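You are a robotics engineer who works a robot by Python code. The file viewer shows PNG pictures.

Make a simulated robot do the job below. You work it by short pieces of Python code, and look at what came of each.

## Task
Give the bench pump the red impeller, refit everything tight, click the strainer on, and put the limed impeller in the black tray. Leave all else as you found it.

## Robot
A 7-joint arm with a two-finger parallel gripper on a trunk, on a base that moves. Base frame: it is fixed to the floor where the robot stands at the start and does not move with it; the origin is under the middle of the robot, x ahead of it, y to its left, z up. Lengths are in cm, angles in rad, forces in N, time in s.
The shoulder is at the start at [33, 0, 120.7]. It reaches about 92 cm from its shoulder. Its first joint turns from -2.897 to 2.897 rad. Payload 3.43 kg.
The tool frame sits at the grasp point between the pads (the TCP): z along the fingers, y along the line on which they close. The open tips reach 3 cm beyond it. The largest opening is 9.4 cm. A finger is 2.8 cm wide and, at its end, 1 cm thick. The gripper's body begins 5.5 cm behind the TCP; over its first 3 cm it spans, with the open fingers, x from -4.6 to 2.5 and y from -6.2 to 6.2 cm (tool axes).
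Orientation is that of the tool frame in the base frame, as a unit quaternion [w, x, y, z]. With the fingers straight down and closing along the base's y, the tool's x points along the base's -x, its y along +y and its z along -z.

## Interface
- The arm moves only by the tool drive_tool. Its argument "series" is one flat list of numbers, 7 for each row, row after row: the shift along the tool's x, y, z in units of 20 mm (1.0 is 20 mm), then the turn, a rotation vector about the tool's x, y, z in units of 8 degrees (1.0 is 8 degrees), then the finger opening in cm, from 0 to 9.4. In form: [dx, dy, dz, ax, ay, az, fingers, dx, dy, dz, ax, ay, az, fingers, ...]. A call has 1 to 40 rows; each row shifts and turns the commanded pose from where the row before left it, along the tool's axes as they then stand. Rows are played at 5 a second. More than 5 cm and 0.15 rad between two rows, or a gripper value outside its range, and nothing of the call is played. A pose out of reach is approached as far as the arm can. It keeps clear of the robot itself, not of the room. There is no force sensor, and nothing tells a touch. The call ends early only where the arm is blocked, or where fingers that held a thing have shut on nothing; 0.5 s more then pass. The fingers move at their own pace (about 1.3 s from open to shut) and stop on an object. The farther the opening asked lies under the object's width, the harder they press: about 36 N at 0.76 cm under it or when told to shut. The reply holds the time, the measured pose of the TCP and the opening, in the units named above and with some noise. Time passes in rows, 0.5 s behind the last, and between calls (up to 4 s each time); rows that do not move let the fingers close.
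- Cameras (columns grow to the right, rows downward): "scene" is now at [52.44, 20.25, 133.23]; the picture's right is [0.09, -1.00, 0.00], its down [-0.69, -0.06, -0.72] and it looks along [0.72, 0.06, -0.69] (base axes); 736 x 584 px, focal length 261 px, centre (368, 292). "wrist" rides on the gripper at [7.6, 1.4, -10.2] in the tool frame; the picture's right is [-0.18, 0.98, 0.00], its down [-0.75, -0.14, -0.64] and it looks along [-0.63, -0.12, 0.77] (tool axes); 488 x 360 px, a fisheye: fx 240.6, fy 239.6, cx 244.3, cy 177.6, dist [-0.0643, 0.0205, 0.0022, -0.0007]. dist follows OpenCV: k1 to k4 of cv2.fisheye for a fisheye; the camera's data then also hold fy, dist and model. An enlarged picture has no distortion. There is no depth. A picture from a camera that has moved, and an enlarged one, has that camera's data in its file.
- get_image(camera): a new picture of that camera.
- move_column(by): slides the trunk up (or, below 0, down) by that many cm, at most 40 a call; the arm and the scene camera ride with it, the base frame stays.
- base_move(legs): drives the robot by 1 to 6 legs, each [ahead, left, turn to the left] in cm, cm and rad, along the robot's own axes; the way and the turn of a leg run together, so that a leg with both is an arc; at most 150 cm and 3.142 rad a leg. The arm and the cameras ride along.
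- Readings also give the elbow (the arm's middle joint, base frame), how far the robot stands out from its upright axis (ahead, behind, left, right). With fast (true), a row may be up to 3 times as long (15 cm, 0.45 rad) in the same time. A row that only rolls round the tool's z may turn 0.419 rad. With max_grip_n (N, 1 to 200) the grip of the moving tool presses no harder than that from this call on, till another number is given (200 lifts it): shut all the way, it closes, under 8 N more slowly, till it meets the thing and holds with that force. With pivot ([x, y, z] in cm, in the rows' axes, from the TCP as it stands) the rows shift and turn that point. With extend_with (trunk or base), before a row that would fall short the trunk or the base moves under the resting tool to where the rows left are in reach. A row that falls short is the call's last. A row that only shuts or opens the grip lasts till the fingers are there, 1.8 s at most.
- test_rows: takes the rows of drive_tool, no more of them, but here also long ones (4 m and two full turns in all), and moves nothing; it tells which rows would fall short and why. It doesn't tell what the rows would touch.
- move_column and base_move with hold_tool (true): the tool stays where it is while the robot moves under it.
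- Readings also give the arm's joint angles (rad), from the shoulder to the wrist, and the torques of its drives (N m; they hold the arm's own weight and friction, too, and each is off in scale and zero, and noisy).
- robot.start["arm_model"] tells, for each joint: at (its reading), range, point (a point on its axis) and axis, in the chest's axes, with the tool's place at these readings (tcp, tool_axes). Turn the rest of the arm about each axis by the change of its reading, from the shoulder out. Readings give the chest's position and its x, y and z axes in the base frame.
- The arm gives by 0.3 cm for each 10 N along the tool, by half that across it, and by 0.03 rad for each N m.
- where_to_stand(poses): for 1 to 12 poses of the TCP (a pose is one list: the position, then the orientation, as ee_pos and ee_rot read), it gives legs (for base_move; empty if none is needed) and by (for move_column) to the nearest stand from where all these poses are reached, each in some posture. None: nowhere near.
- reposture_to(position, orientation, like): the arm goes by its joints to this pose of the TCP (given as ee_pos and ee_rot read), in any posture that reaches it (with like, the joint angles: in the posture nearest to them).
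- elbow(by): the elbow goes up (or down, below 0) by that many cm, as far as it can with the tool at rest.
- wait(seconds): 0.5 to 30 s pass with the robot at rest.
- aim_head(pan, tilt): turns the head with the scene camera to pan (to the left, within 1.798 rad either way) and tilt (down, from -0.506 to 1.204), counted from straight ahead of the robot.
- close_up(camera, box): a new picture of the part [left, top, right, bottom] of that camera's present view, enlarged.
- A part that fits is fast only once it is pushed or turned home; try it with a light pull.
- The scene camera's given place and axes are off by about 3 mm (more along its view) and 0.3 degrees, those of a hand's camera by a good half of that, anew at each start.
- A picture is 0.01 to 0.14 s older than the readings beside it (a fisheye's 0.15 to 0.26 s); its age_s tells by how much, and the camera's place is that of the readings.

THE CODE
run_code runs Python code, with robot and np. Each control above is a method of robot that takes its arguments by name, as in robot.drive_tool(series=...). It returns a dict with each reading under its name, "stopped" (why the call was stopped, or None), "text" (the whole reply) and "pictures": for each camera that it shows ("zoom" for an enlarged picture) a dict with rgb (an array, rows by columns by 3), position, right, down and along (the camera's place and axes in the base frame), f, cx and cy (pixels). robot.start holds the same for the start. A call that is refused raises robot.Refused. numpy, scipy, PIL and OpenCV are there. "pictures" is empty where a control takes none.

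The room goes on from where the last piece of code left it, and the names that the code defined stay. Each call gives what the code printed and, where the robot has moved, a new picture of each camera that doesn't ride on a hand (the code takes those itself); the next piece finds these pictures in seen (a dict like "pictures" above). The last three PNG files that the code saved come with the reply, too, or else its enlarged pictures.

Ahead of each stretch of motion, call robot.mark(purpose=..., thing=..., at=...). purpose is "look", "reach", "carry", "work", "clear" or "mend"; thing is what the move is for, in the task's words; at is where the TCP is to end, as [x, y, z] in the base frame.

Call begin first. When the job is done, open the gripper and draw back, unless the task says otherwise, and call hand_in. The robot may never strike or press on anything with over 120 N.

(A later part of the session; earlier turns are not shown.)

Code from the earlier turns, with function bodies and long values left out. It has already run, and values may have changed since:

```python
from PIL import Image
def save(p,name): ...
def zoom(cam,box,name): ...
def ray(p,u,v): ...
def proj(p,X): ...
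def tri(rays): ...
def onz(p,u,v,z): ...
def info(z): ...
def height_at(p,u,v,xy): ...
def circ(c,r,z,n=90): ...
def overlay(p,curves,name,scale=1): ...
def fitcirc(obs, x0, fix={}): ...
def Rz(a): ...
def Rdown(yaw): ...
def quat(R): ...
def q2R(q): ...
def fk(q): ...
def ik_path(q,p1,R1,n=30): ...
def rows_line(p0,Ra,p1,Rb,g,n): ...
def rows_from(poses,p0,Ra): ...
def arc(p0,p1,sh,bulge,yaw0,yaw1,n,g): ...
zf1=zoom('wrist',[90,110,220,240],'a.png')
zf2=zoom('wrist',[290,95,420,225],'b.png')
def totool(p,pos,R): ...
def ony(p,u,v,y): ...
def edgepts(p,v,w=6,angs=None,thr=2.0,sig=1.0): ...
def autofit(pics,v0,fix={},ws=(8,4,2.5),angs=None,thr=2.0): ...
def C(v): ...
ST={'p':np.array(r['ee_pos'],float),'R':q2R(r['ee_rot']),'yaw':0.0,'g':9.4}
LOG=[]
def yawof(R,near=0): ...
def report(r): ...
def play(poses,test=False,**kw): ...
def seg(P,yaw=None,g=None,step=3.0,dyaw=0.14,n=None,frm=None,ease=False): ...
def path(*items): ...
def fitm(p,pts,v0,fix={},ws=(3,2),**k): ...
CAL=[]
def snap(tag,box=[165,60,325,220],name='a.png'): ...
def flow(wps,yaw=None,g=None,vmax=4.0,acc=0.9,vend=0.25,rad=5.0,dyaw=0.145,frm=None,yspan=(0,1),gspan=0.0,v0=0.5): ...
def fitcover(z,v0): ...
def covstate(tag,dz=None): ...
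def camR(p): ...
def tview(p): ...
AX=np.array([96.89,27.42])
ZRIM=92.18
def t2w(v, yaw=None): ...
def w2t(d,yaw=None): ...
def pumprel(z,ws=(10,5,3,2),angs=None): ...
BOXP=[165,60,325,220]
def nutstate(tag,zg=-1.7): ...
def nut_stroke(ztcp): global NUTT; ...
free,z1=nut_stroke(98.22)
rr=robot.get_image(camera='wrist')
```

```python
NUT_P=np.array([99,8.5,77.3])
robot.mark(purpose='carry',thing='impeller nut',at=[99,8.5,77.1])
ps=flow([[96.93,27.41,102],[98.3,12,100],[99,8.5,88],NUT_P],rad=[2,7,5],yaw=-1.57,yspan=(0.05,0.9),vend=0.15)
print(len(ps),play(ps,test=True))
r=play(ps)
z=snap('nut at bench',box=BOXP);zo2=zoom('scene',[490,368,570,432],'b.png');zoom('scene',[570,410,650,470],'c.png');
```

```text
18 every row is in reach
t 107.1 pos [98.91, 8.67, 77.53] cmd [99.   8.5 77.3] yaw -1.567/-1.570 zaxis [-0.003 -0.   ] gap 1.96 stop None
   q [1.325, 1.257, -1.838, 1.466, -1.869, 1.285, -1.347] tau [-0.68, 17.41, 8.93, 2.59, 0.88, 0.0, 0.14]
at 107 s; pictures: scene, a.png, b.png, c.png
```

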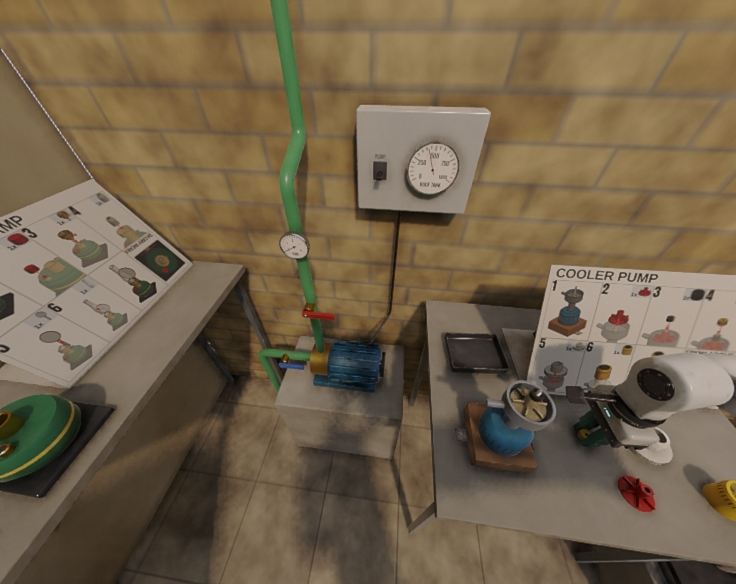

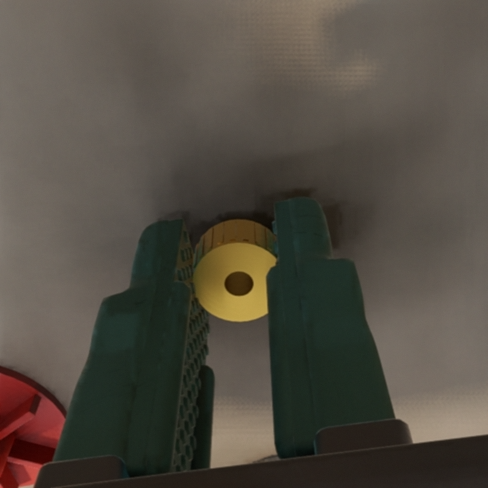

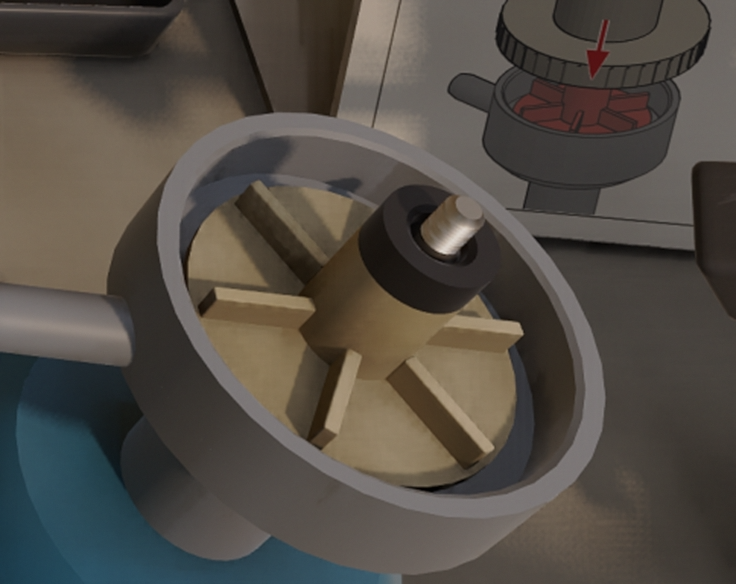

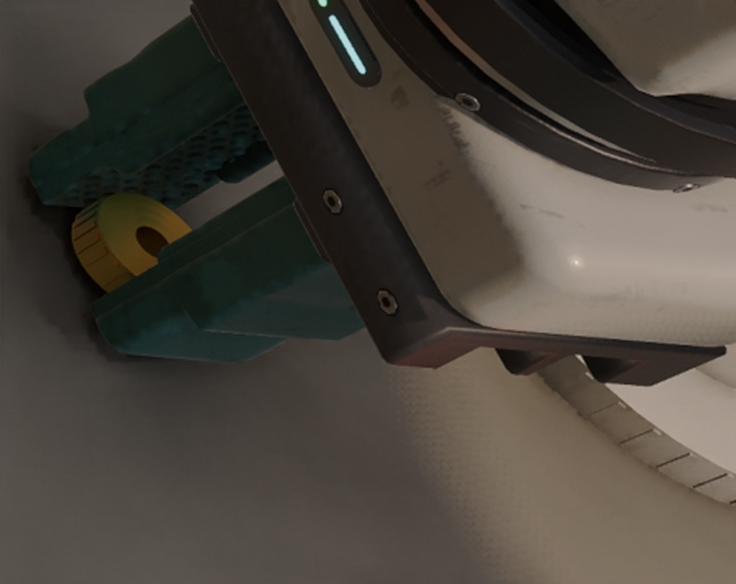

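```python
NUT_P=np.array([99,8.5,76.82])
r=play(path(dict(P=NUT_P,n=2)))
robot.mark(purpose='clear',thing='impeller nut',at=[99,8.5,84])
r=play([(ST['p'],ST['R'],3.6)])
z=snap('nut released',box=[205,115,285,195])
nh=autofit([tview(z)],[0.1,0,-1.9,.332],{'r':.332},ws=(10,5,3,2));NUT_REL=nh;NUT_MEAS=np.array(r['ee_pos'])
zo3=zoom('scene',[524,382,554,406],'b.png')
```

```text
t 107.7 pos [98.91, 8.62, 77.21] cmd [99.    8.5  76.82] yaw -1.567/-1.570 zaxis [-0.003 -0.   ] gap 1.96 stop None
   q [1.323, 1.253, -1.84, 1.461, -1.871, 1.281, -1.351] tau [-1.21, 16.49, 7.56, 1.9, 0.55, -0.38, 0.12]
t 108.5 pos [99.02, 8.64, 77.17] cmd [99.    8.5  76.82] yaw -1.567/-1.570 zaxis [-0.003 -0.   ] gap 3.67 stop None
   q [1.323, 1.251, -1.84, 1.457, -1.871, 1.279, -1.353] tau [-0.96, 17.74, 8.37, 3.14, 0.88, -0.07, 0.15]
fit [ 0.076  0.008 -1.762  0.332] n 60 med 0.0 inl 1.0
at 109 s; pictures: scene, a.png, b.png
```

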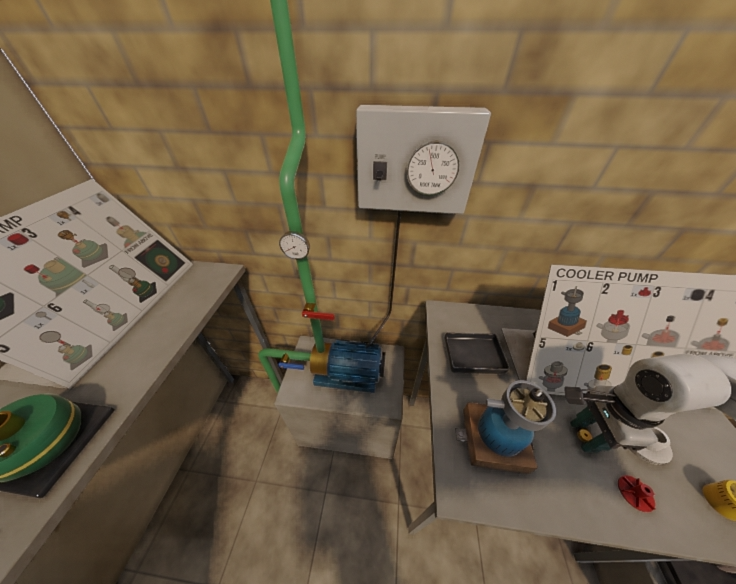

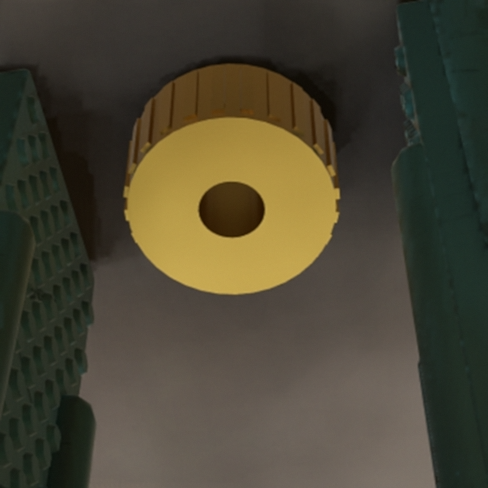

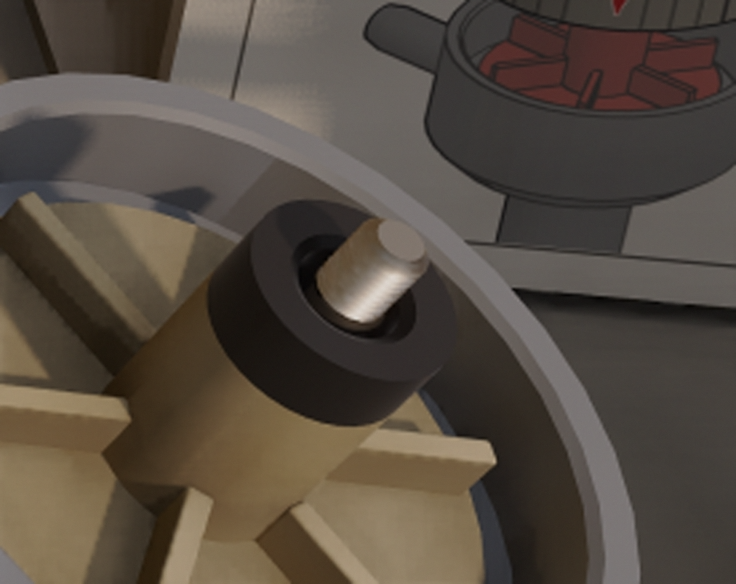

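```python
def fray(p,u,v,dy):
    o,d=ray(tview(p),u,v);return o-np.array([0,dy,0]),d
zn=[c for c in CAL if c['tag']=='nut free'][0]['zn']
print(tri([fray(zf1,325,122,4.69),fray(zn,108,55,0.98),fray(z,27,68,1.835)]))
print(tri([fray(zf1,368,225,4.69),fray(z,92,262,1.835)]))
print(tri([fray(zf2,78,126,-4.69),fray(zn,313,19,-0.98)]))
rim=fitm(zo2,[(158,220),(285,112),(604,405),(465,516)],[97.02,27.67,91.7,3.6],{'r':3.6},ws=(5,3,2))
tip=fitm(zo3,[(378,235),(423,247),(398,220),(405,262)],[*rim[:2],95,.22],{'x':rim[0],'y':rim[1]},ws=(4,2.5),thr=1)
sp=fitm(zo3,[(300,200),(452,330),(251,260),(385,382),(300,343)],[*rim[:2],94.5,.9],{'x':rim[0],'y':rim[1]},ws=(4,2.5),thr=1)
spb=fitm(zo3,[(208,300),(260,385),(345,426)],[*rim[:2],93.5,.9],{'x':rim[0],'y':rim[1],'r':.9},ws=(4,2.5),thr=1)
spi=fitm(zo3,[(293,262),(320,236),(413,315),(378,341)],[*rim[:2],94.5,.5],{'x':rim[0],'y':rim[1],'z':sp[2]},ws=(4,2.5),thr=1)
print(tip[2]-rim[2],sp[2]-rim[2],spb[2]-rim[2])
overlay(zo3,[C(rim),C(tip),C(sp),C(spb),C(spi)],'a.png')
```

```text
(array([ 1.37857102,  0.06391696, -2.95242882]), [0.017180257125227198, 0.003451988437085482, 0.013755712043335139])
(array([-0.91706581, -0.11217025, -2.44462178]), [0.14595731463941847, 0.14595731463941922])
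(array([ 1.41514204, -0.09420216, -2.84077471]), [0.022784343255226186, 0.02278434325522663])
fit [97.111 27.553 91.572  3.6  ] n 59 med 0.0041 inl 1.0
fit [97.111 27.553 95.188  0.198] n 56 med 0.0038 inl 1.0
fit [97.111 27.553 94.181  0.901] n 48 med 0.003 inl 1.0
fit [97.111 27.553 93.175  0.9  ] n 37 med 0.0028 inl 1.0
fit [97.111 27.553 94.181  0.547] n 35 med 0.0043 inl 1.0
3.6168248061865 2.609707416797832 1.602985011031123
at 109 s; pictures: a.png
```

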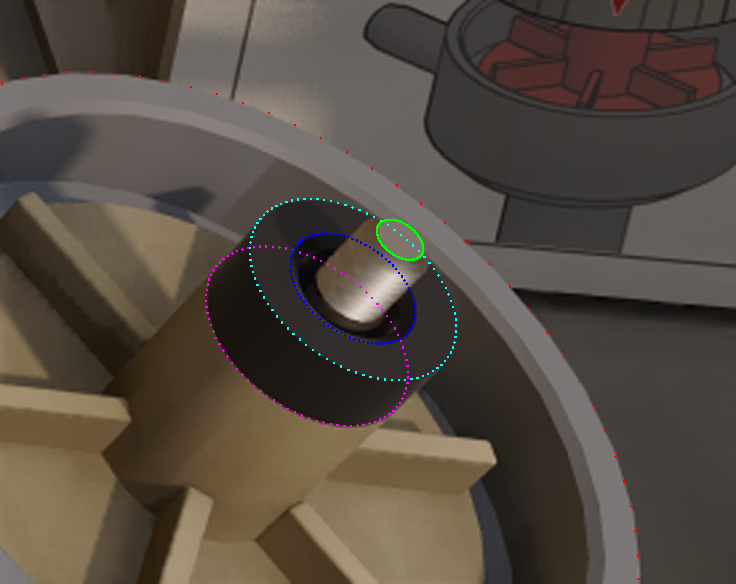

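```python
NUT_W=np.array([98.96,8.63,77.17])+t2w(NUT_REL);print(NUT_W)
ST['p']=np.array([98.96,8.63,77.12])
robot.mark(purpose='reach',thing='black spacer',at=[*AX,96.98])
ps=flow([[98.96,8.63,90],[98.2,14,101],[*AX,102],[*AX,98.6]],rad=[6,6,2.5],yaw=-1.3,yspan=(0.15,0.8),vend=0.1)
r=play(ps)
z=snap('above spacer',box=BOXP);v=pumprel(z)
zn=zoom('wrist',[205,95,285,175],'b.png')
sp=autofit([tview(zn)],[v[0],v[1],v[2]+2.6,.9],{'r':.9},ws=(6,3,2),thr=1)
tp=autofit([tview(zn)],[v[0],v[1],v[2]+3.6,.2],{'z':v[2]+3.6},ws=(6,3,2),thr=1)
overlay(tview(zn),[C(v),C(sp),C(tp),circ(v,.9,v[2]+1.6)],'b.png',2)
```

```text
[98.95219517  8.70629589 75.40790455]
t 112.2 pos [96.74, 27.28, 98.63] cmd [96.89 27.42 98.6 ] yaw -1.297/-1.300 zaxis [-0.     0.003] gap 3.67 stop None
   q [1.096, 1.553, -1.588, 1.957, -1.593, 1.557, -0.986] tau [-0.62, 15.21, 8.79, 0.7, 0.84, -0.15, 0.14]
fit [-0.074 -0.155 -6.533  3.6  ] n 45 med 0.0052 inl 1.0
TCP by camera [96.721 27.45  98.713] cmd [96.89 27.42 98.6 ]
fit [-0.045 -0.164 -3.868  0.9  ] n 57 med 0.0022 inl 1.0
fit [-0.082 -0.159 -2.933  0.204] n 55 med 0.0014 inl 1.0
at 112 s; pictures: scene, a.png, b.png
```

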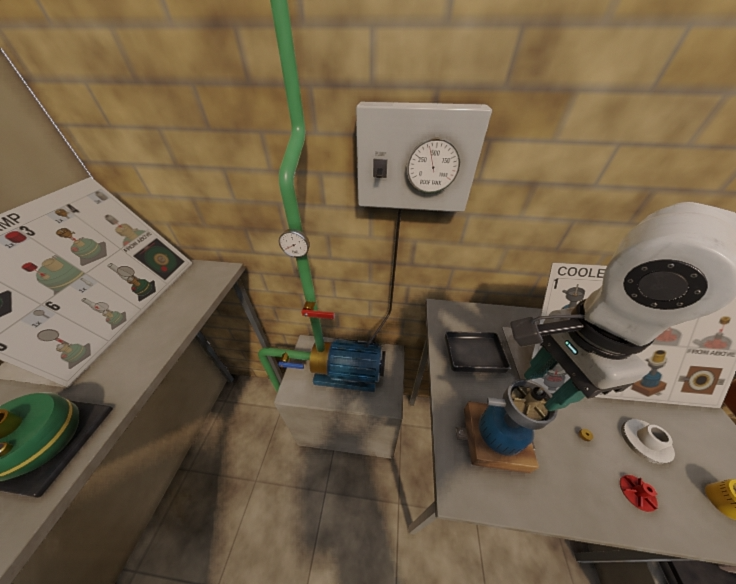

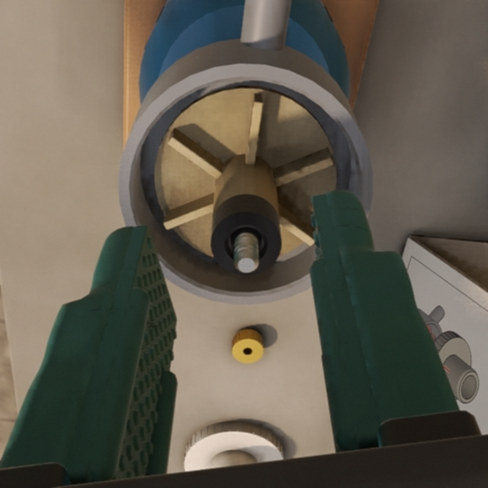

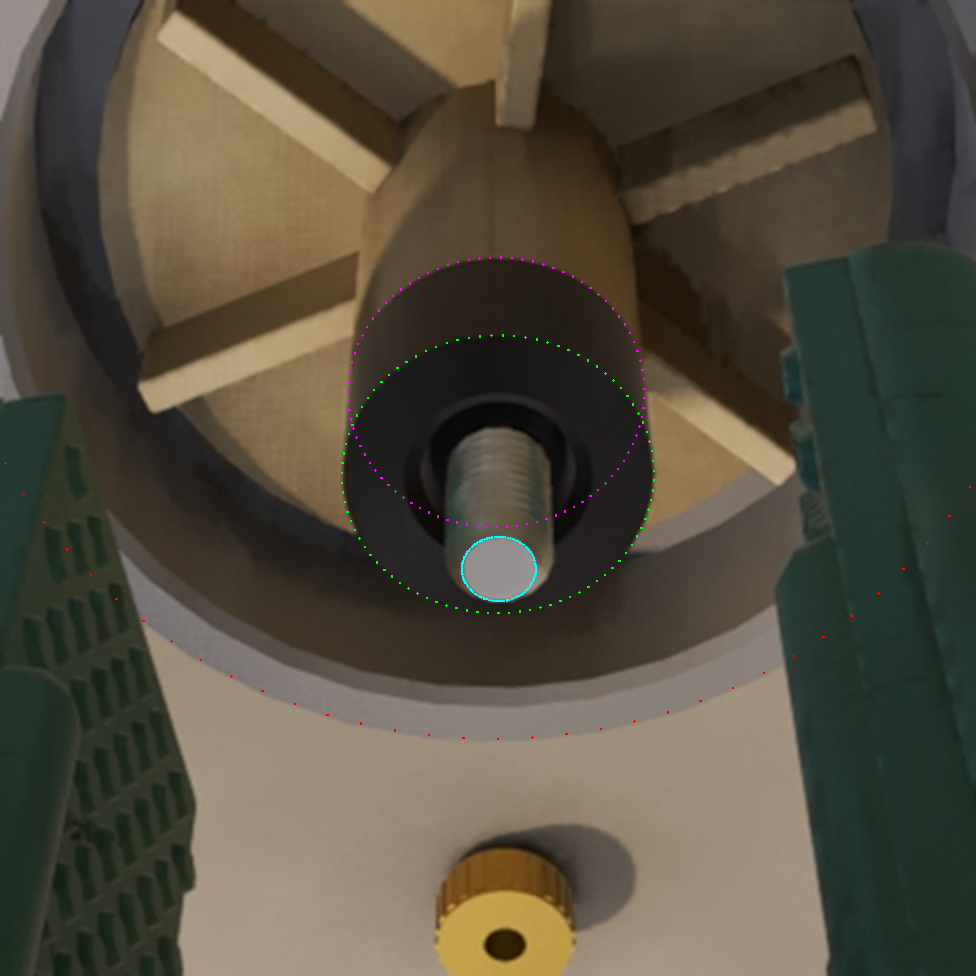

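```python
def sync(v): ST['p']=np.array([*AX,ZRIM])-t2w(v)
sync(v)
r=play(path(dict(P=[*AX,97.3],n=2),dict(P=[*AX,96.98],n=1),dict(g=2.6,n=1)))
z=snap('spacer pre',box=BOXP);v=pumprel(z)
if abs(v[2]+4.8)<0.12 and np.hypot(*v[:2])<0.15:
    r=play(path(dict(g=0.0,n=1)),max_grip_n=15)
    z=snap('spacer gripped',box=BOXP);v=pumprel(z)
BOXS=[205,110,285,190]
zn=zoom('wrist',BOXS,'b.png')
sp=autofit([tview(zn)],[v[0],v[1],v[2]+2.6,.9],{'r':.9},ws=(6,3,2),thr=1)
zoom('scene',[500,370,580,434],'c.png');
```

```text
t 113.7 pos [96.91, 27.34, 96.89] cmd [96.89 27.42 96.98] yaw -1.294/-1.300 zaxis [-0.     0.003] gap 2.67 stop None
   q [1.093, 1.531, -1.62, 1.946, -1.625, 1.538, -0.991] tau [-0.42, 15.76, 8.91, 0.56, 0.96, 0.0, 0.1]
fit [ 0.069  0.029 -4.773  3.6  ] n 43 med 0.0046 inl 0.98
TCP by camera [96.936 27.361 96.953] cmd [96.89 27.42 96.98]
t 114.7 pos [96.9, 27.32, 96.84] cmd [96.89 27.42 96.98] yaw -1.294/-1.300 zaxis [-0.     0.003] gap 1.61 stop None
   q [1.094, 1.531, -1.62, 1.946, -1.625, 1.538, -0.991] tau [-0.7, 15.93, 9.04, 0.88, 0.95, -0.06, 0.13]
fit [ 0.089 -0.008 -4.797  3.6  ] n 44 med 0.0048 inl 0.93
TCP by camera [96.906 27.332 96.977] cmd [96.89 27.42 96.98]
fit [ 0.098 -0.004 -2.099  0.9  ] n 45 med 0.0021 inl 1.0
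at 115 s; pictures: scene, a.png, b.png, c.png
```

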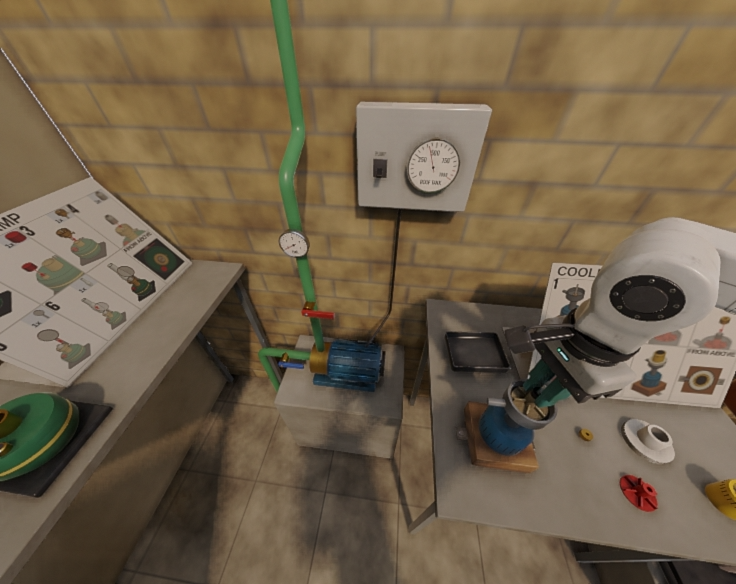

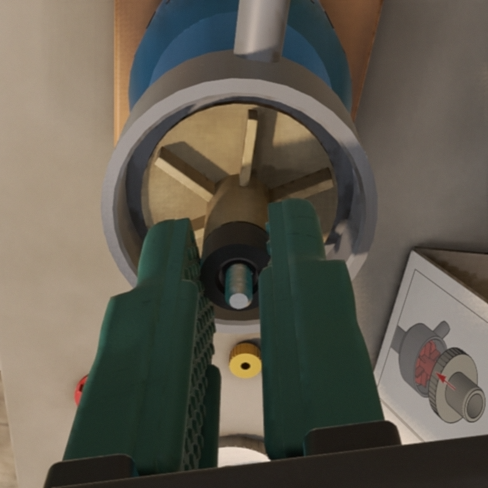

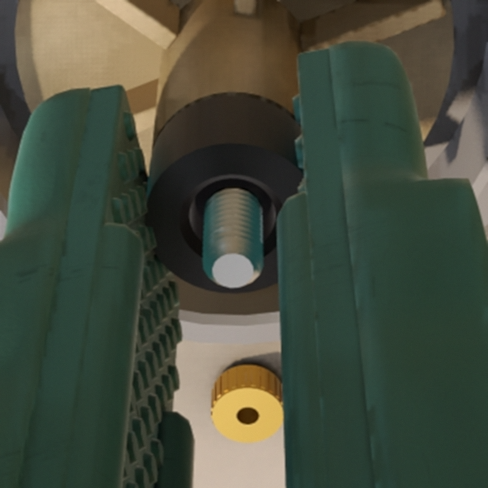

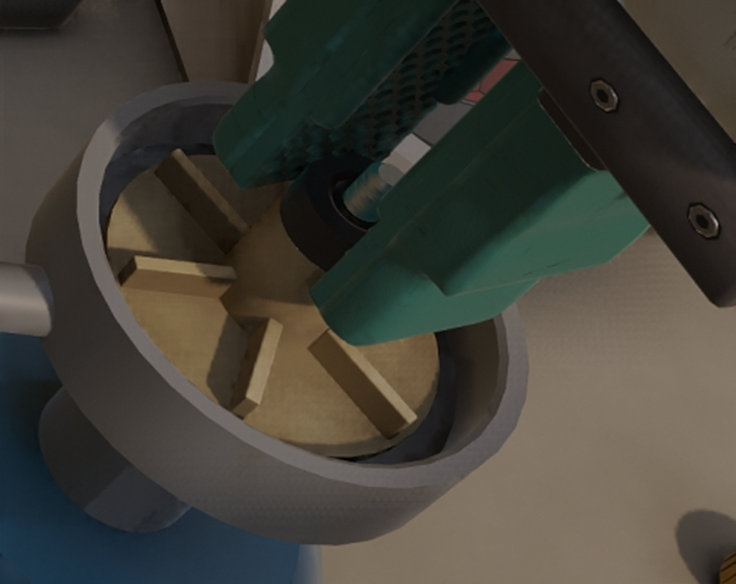

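```python
SP_P=np.array([91.5,11.5,77.35])
robot.mark(purpose='carry',thing='black spacer',at=[91.5,11.5,77.1])
r=play(flow([[*AX,99.8]],vmax=0.8,acc=0.3,v0=0.3,vend=0.5))
z=snap('spacer lifted',box=BOXP);v=pumprel(z)
zn=zoom('wrist',BOXS,'b.png')
sp=autofit([tview(zn)],sp,{'r':.9},ws=(6,3,2),thr=1)
zoom('scene',[500,360,590,434],'c.png');
```

```text
t 116.0 pos [96.93, 27.41, 99.72] cmd [96.89 27.42 99.8 ] yaw -1.294/-1.300 zaxis [-0.     0.003] gap 1.61 stop None
   q [1.093, 1.571, -1.573, 1.95, -1.571, 1.566, -0.988] tau [-1.01, 15.97, 8.93, -0.06, 1.12, 0.06, 0.1]
fit [ 0.025  0.029 -7.355  3.6  ] n 44 med 0.0011 inl 1.0
TCP by camera [96.925 27.404 99.535] cmd [96.89 27.42 99.8 ]
fit [ 9.100e-02 -1.000e-03 -2.111e+00  9.000e-01] n 45 med 0.0006 inl 1.0
at 116 s; pictures: scene, a.png, b.png, c.png
```

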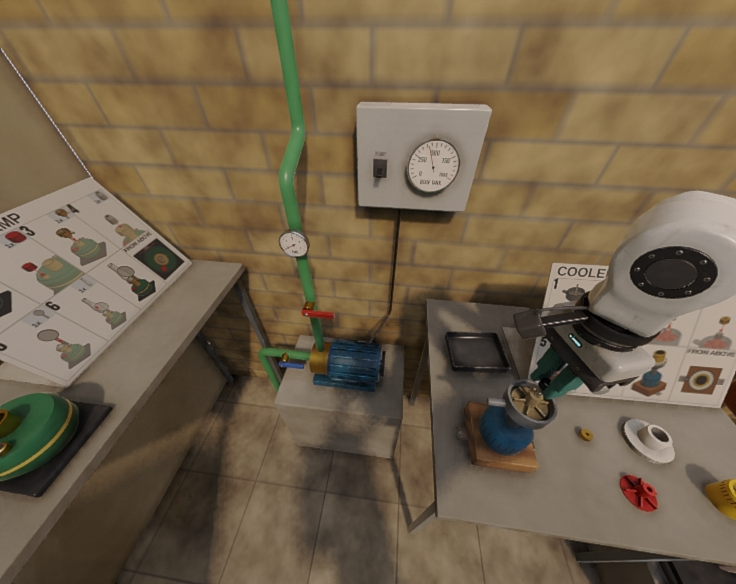

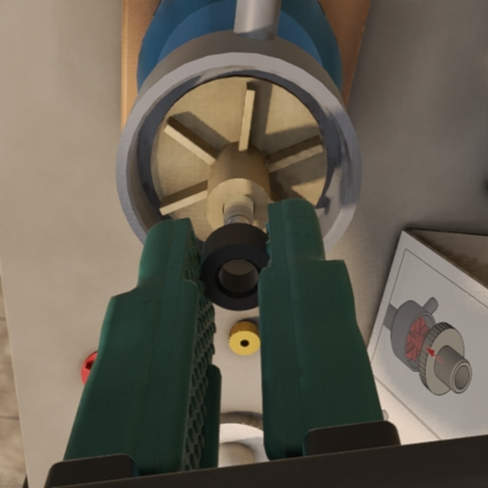

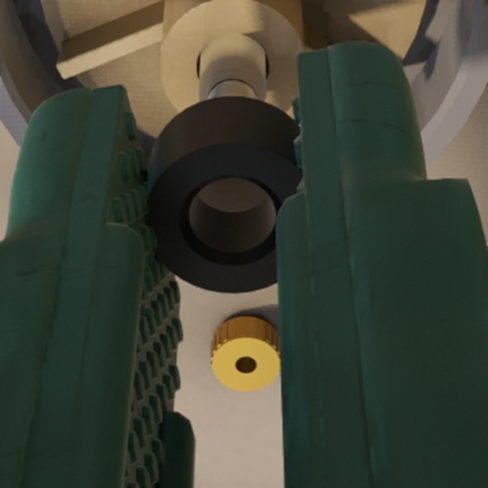

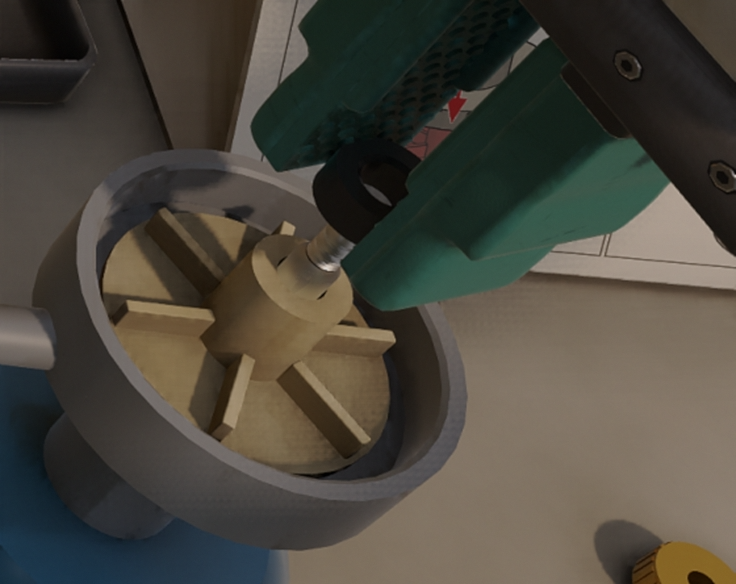

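```python
SP_P=np.array([91.5,11.5,77.15])
ps=flow([[*AX,101.5],[92.5,14.5,100],[91.5,11.5,89],SP_P],rad=[1.5,7,5],vend=0.15)
r=play(ps)
z=snap('spacer at bench',box=BOXS);zoom('scene',[565,440,645,500],'c.png');zo4=zoom('scene',[498,372,562,424],'b.png')
sp=autofit([tview(z)],sp,{'r':.9},ws=(6,3,2),thr=1)
```

```text
t 119.3 pos [91.67, 11.4, 76.98] cmd [91.5  11.5  77.15] yaw -1.297/-1.300 zaxis [-0.002 -0.003] gap 1.6 stop None
   q [1.484, 1.264, -1.925, 1.749, -1.953, 1.297, -1.471] tau [-0.7, 15.17, 8.3, 3.08, 0.86, -0.11, 0.15]
fit [ 1.010e-01 -2.000e-03 -2.092e+00  9.000e-01] n 42 med 0.0023 inl 1.0
at 119 s; pictures: scene, a.png, c.png, b.png
```

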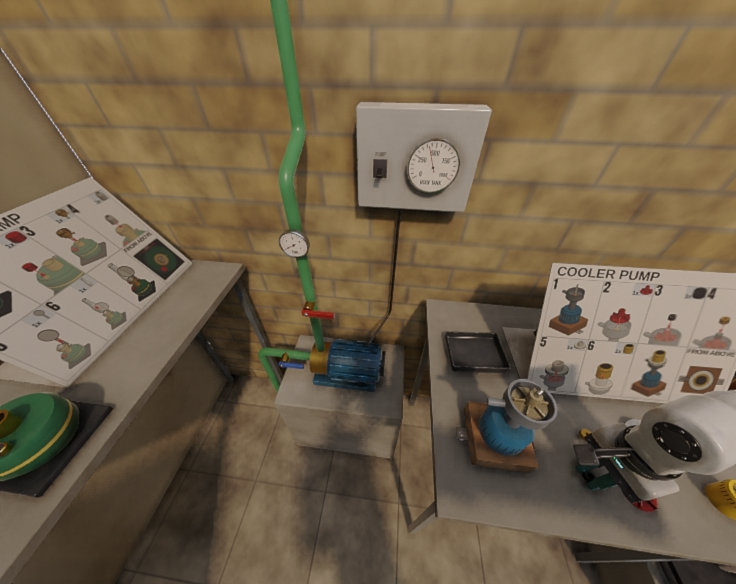

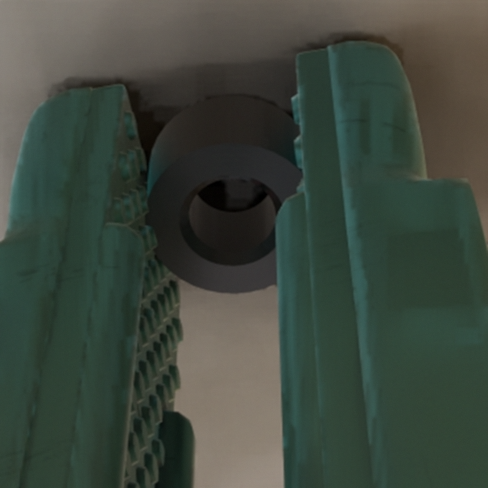

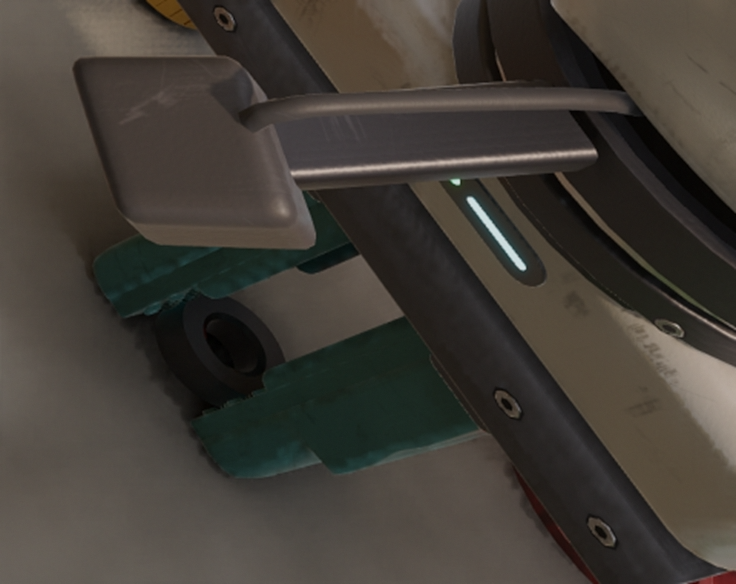

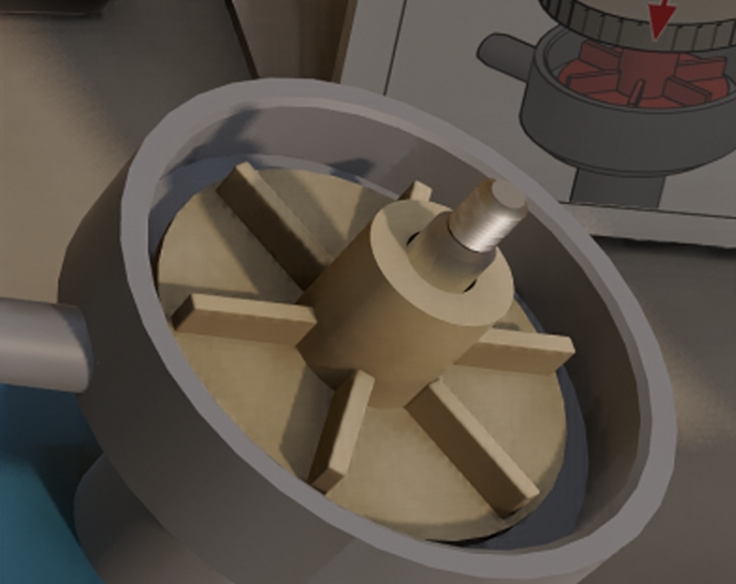

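```python
robot.mark(purpose='clear',thing='black spacer',at=[91.5,11.5,84])
r=play([(ST['p'],ST['R'],3.2)])
z=snap('spacer released',box=BOXS,name='c.png')
SP_REL=autofit([tview(z)],sp,{'r':.9},ws=(10,5,3,2),thr=1)
SP_W=(np.array(r['ee_pos'])+np.array(LOG[-2]['ee_pos']))/2+t2w(SP_REL);print(SP_W)
if abs(SP_REL[2]+2.2)<0.35:
    robot.mark(purpose='reach',thing='limed impeller',at=[*AX,95.2])
    ps=flow([[91.5,11.5,90],[93,16,101],[*AX,102],[*AX,97.8]],rad=[6,6,2.5],vend=0.1)
    r=play(ps)
    z=snap('above old imp',box=BOXP);v=pumprel(z)
    zn=zoom('wrist',[205,95,285,175],'b.png')
    hb=autofit([tview(zn)],[v[0],v[1],v[2]+1.6,.9],{'r':.9},ws=(6,3,2),thr=1)
```

```text
t 120.3 pos [91.68, 11.4, 76.94] cmd [91.5  11.5  77.15] yaw -1.297/-1.300 zaxis [-0.002 -0.003] gap 3.23 stop None
   q [1.484, 1.264, -1.925, 1.747, -1.953, 1.297, -1.471] tau [-0.86, 14.86, 8.85, 3.24, 0.92, -0.01, 0.12]
fit [ 0.091  0.012 -2.077  0.9  ] n 58 med 0.0025 inl 1.0
[91.63928296 11.4849043  74.8829975 ]
t 124.0 pos [96.93, 27.42, 97.87] cmd [96.89 27.42 97.8 ] yaw -1.297/-1.300 zaxis [ 0.    -0.003] gap 3.23 stop None
   q [1.089, 1.539, -1.604, 1.95, -1.614, 1.553, -0.986] tau [0.03, 15.57, 9.03, 0.34, 0.87, -0.12, 0.13]
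fit [ 0.017 -0.012 -5.465  3.6  ] n 49 med 0.006 inl 0.96
TCP by camera [96.883 27.4   97.645] cmd [96.89 27.42 97.8 ]
fit [ 0.008 -0.012 -3.85   0.9  ] n 52 med 0.0007 inl 1.0
at 124 s; pictures: scene, c.png, a.png, b.png
```

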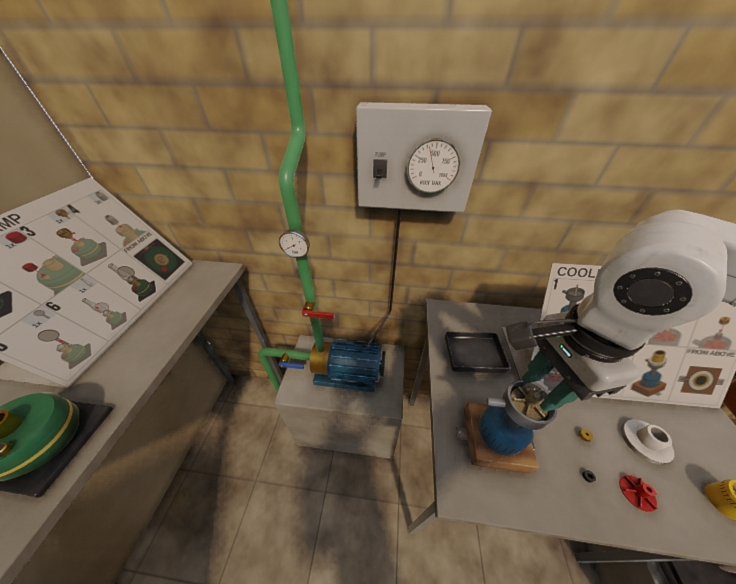

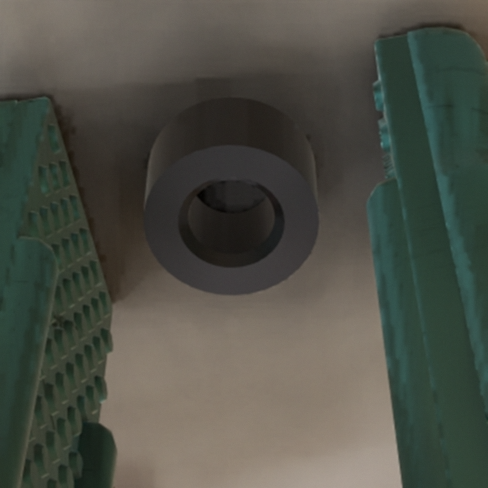

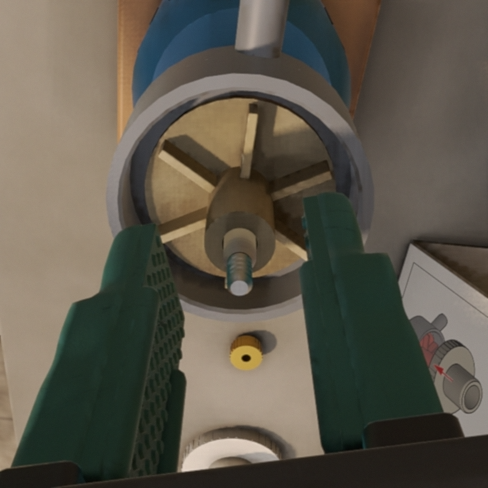

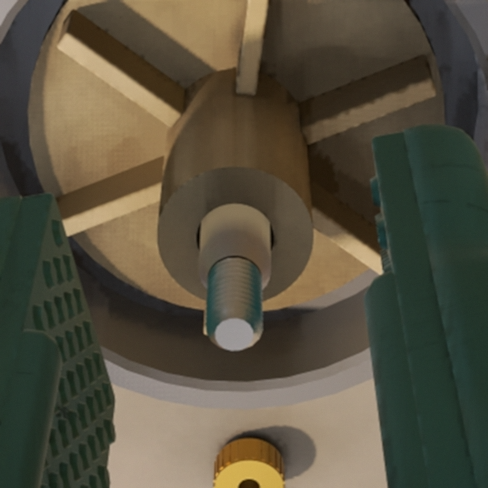

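```python
sync(v)
r=play(path(dict(P=[*AX,95.6],n=3,g=2.6),dict(P=[*AX,95.25],n=1),dict(g=0.0,n=1)),max_grip_n=30)
z=snap('old imp gripped',box=BOXP);v=pumprel(z);OLD_V=v.copy()
zn=zoom('wrist',BOXS,'b.png')
hb=autofit([tview(zn)],[v[0],v[1],v[2]+1.6,.9],{'r':.9},ws=(6,3,2),thr=1)
zoom('scene',[500,370,580,434],'c.png');
```

```text
t 126.1 pos [96.95, 27.45, 95.26] cmd [96.89 27.42 95.25] yaw -1.297/-1.300 zaxis [-0.002 -0.003] gap 1.61 stop None
   q [1.089, 1.51, -1.648, 1.944, -1.658, 1.525, -0.988] tau [-0.78, 15.64, 8.59, 0.75, 0.9, -0.03, 0.07]
fit [ 0.036 -0.045 -3.197  3.6  ] n 42 med 0.0026 inl 1.0
TCP by camera [96.856 27.373 95.377] cmd [96.89 27.42 95.25]
fit [ 0.014  0.009 -1.617  0.9  ] n 33 med 0.0035 inl 1.0
at 126 s; pictures: scene, a.png, b.png, c.png
```

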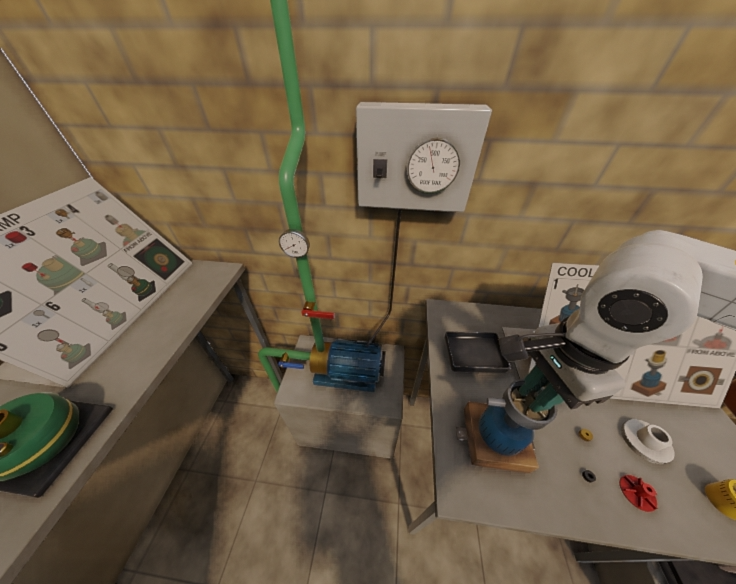

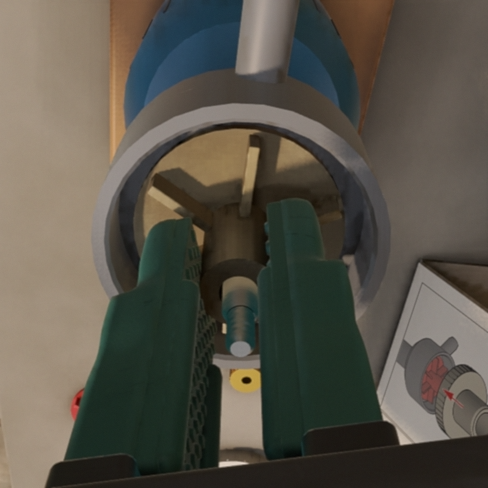

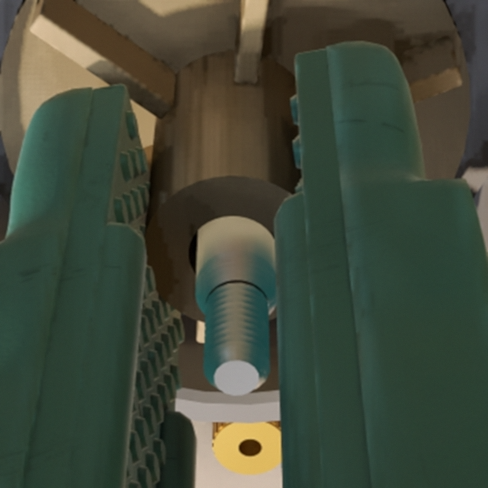

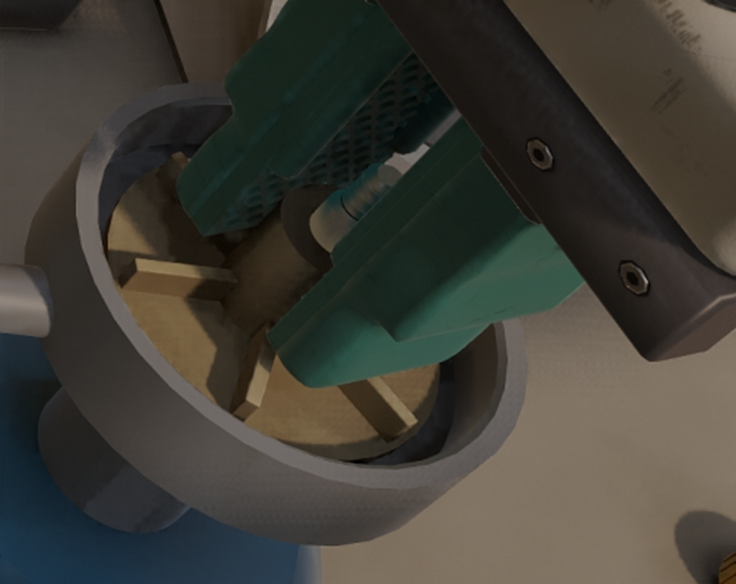

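```python
robot.mark(purpose='carry',thing='limed impeller',at=[116.3,28.2,79])
r=play(flow([[96.91,27.44,101.7]],vmax=0.9,acc=0.25,v0=0.25,vend=0.5))
z=snap('old imp lifted',box=[165,40,325,200])
zn=zoom('wrist',BOXS,'b.png')
hb=autofit([tview(zn)],hb,{'r':.9},ws=(6,3,2),thr=1)
zoom('scene',[495,355,595,434],'c.png');
```

```text
t 128.3 pos [96.96, 27.27, 101.78] cmd [ 96.91  27.44 101.7 ] yaw -1.297/-1.300 zaxis [ 0.    -0.003] gap 1.61 stop None
   q [1.091, 1.602, -1.541, 1.95, -1.532, 1.59, -0.988] tau [-0.99, 15.79, 9.06, 0.02, 1.0, 0.08, 0.08]
fit [ 0.024  0.003 -1.601  0.9  ] n 36 med 0.0018 inl 1.0
at 128 s; pictures: scene, a.png, b.png, c.png
```

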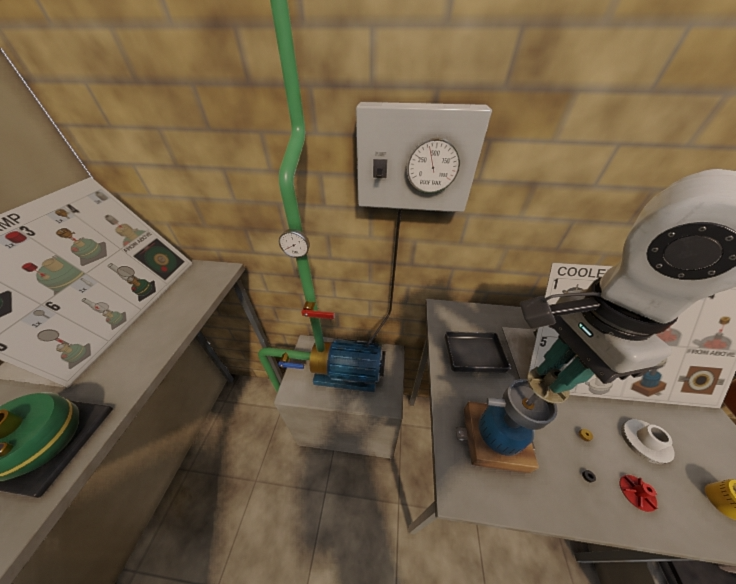

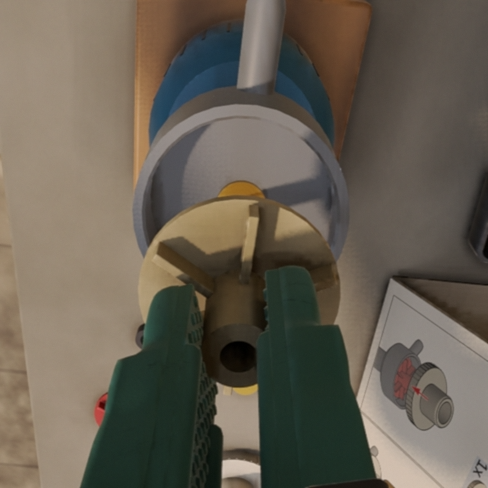

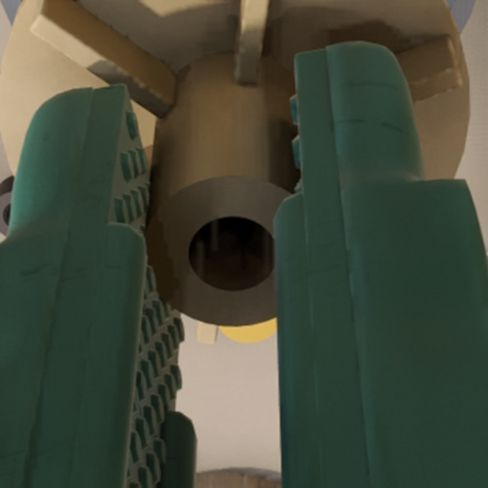

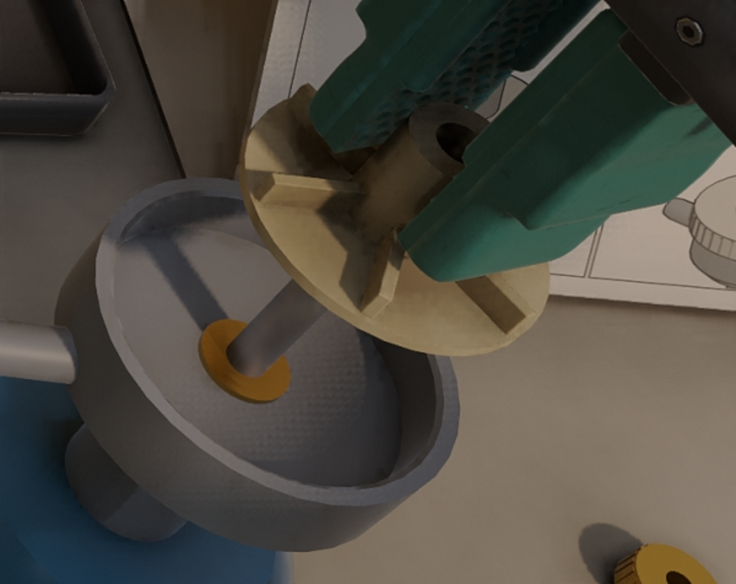

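```python
Wt=robot.get_image(camera='wrist')['pictures']['wrist']
Image.fromarray(Wt['rgb']).resize((976,720),Image.LANCZOS).save('a.png')
zs5=zoom('scene',[500,150,736,420],'b.png')
q=np.array(r['joint angles']);ch=np.array(r['chest position'])
def armpts(q,ch):
    p,R,pts=fk(q);pts=pts+ch
    d=None
    # forearm axis end
    qq=q.copy();qq[4]+=np.pi;w2=fk(qq)[2][5]+ch
    fe=(w2+pts[5])/2
    return p+ch,pts,fe
p,pts,fe=armpts(q,ch);print(p,pts,fe)
L=lambda a,b:np.linspace(a,b,20)
overlay(zs5,[L(pts[5],fe),L(fe,pts[4]),L(pts[5],p),L(pts[5],2*pts[5]-fe)],'b.png')
zs6=zoom('scene',[520,240,600,340],'c.png')
```

```text
[ 96.89025933  27.29866397 101.80595191] [[ 57.06        31.82       130.36      ]
 [ 57.06060694  31.82274911 120.3600004 ]
 [ 62.19575067  21.95387422 120.69942255]
 [ 77.50118603   0.65829548 121.62509755]
 [ 87.2099011    6.19335304 121.94476846]
 [ 96.91056512  27.35741059 122.30585768]
 [ 96.90368923  27.33743735 115.30588955]] [101.80650321  23.14037222 122.31177028]
at 128 s; pictures: a.png, b.png, c.png
```

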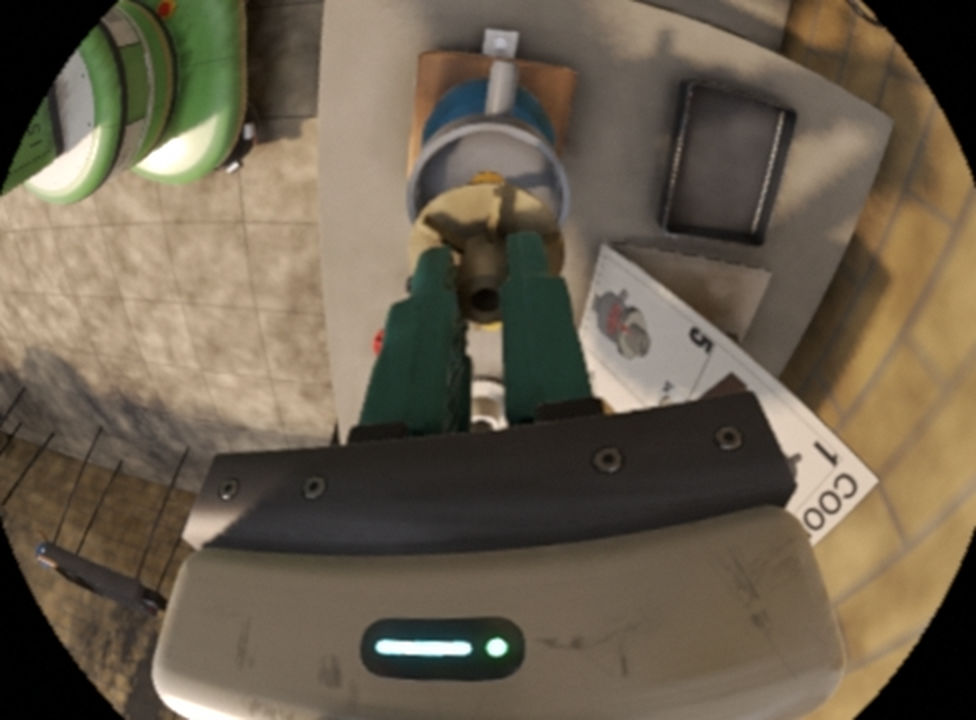

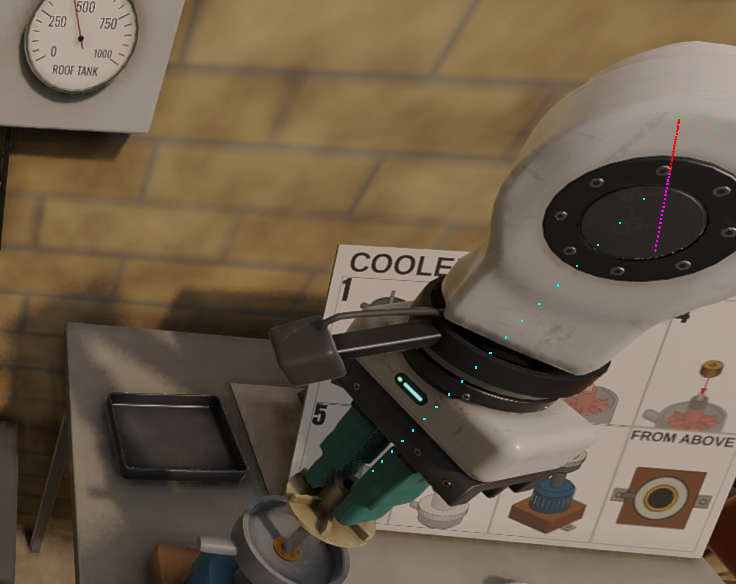

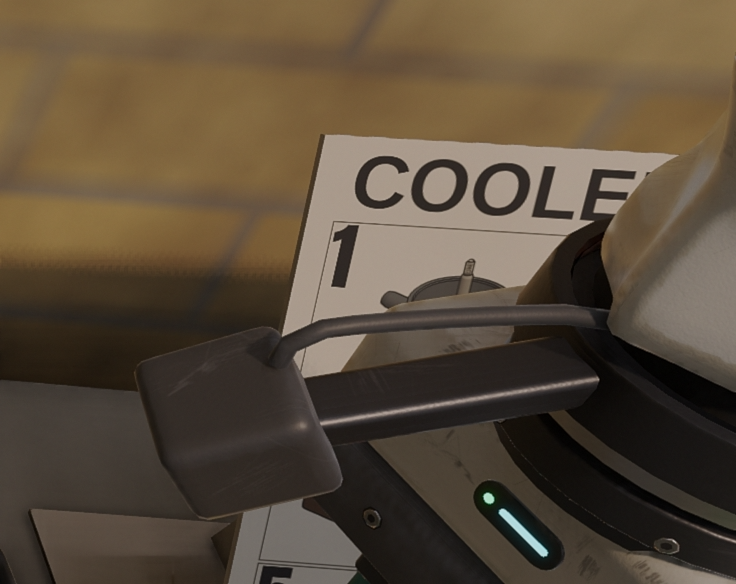

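```python
CT,e=tri([ray(zs6,324,135),ray(Wt,877/2-.25,481/2-.25)]);print('card top',CT,e)
CB=onz(Wt,603/2,243/2,74.2);print(CB)
TC=[]
for a,b in [((683,80),(121,474)),((796,109),(107,393)),((763,246),(217,394)),((662,232),(247,474))]:
    X,e=tri([ray(Wt,a[0]/2-.25,a[1]/2-.25),ray(zs5,*b)]);print(X.round(1),np.round(e,2));TC.append(X)
print(np.mean(TC,0))
card=np.array([CB+(CT-CB)*s+np.array([0,-t,0]) for s in np.linspace(0,1,40) for t in np.linspace(0,42,43)])
for P in [(116.5,28,79),(115.5,30,79),(115,30.5,79)]:
    qq,e=ik_path(q,np.array(P)-ch,Rdown(-1.3),12);p,pts,fe=armpts(qq,ch)
    d=lambda X:np.linalg.norm(card[:,None]-np.atleast_2d(X)[None],axis=2).min().round(1)
    print(P,qq.round(2),round(e,2),'fe',fe.round(1),'d fe',d(fe),'forearm',d(L(fe,pts[4])),'hand',d(L(p,pts[5])),'elbow',pts[3].round(1),'to shaft',np.linalg.norm(L(fe,pts[4])-[*AX,95.8],axis=1).min().round(1))
```

```text
card top [120.79856405  19.04371189 101.46455176] [0.36902258265495075, 0.36902258265495624]
[107.97379622  17.38778104  74.2       ]
[112.8  33.7  72.6] [0.24 0.24]
[123.6  34.5  74.3] [0.04 0.04]
[126.2  19.3  72.3] [0.12 0.12]
[113.8  19.2  73.2] [0.23 0.23]
[119.09321392  26.67872652  73.09411649]
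(116.5, 28, 79) [ 0.62  1.27 -1.7   0.94 -1.74  1.29 -1.48] 0.0 fe [118.8  21.9  99.5] d fe 3.2 forearm 3.2 hand 9.4 elbow [ 88.   14.3 109.1] to shaft 15.4
(115.5, 30, 79) [ 0.62  1.27 -1.71  1.   -1.75  1.3  -1.41] 0.0 fe [118.2  24.1  99.5] d fe 5.5 forearm 5.4 hand 11.5 elbow [ 88.   14.4 109. ] to shaft 14.5
(115, 30.5, 79) [ 0.62  1.27 -1.72  1.03 -1.76  1.3  -1.39] 0.0 fe [117.8  24.7  99.5] d fe 6.1 forearm 6.1 hand 12.1 elbow [ 87.9  14.2 109. ] to shaft 14.3
at 128 s; pictures: none, as the robot has not moved
```

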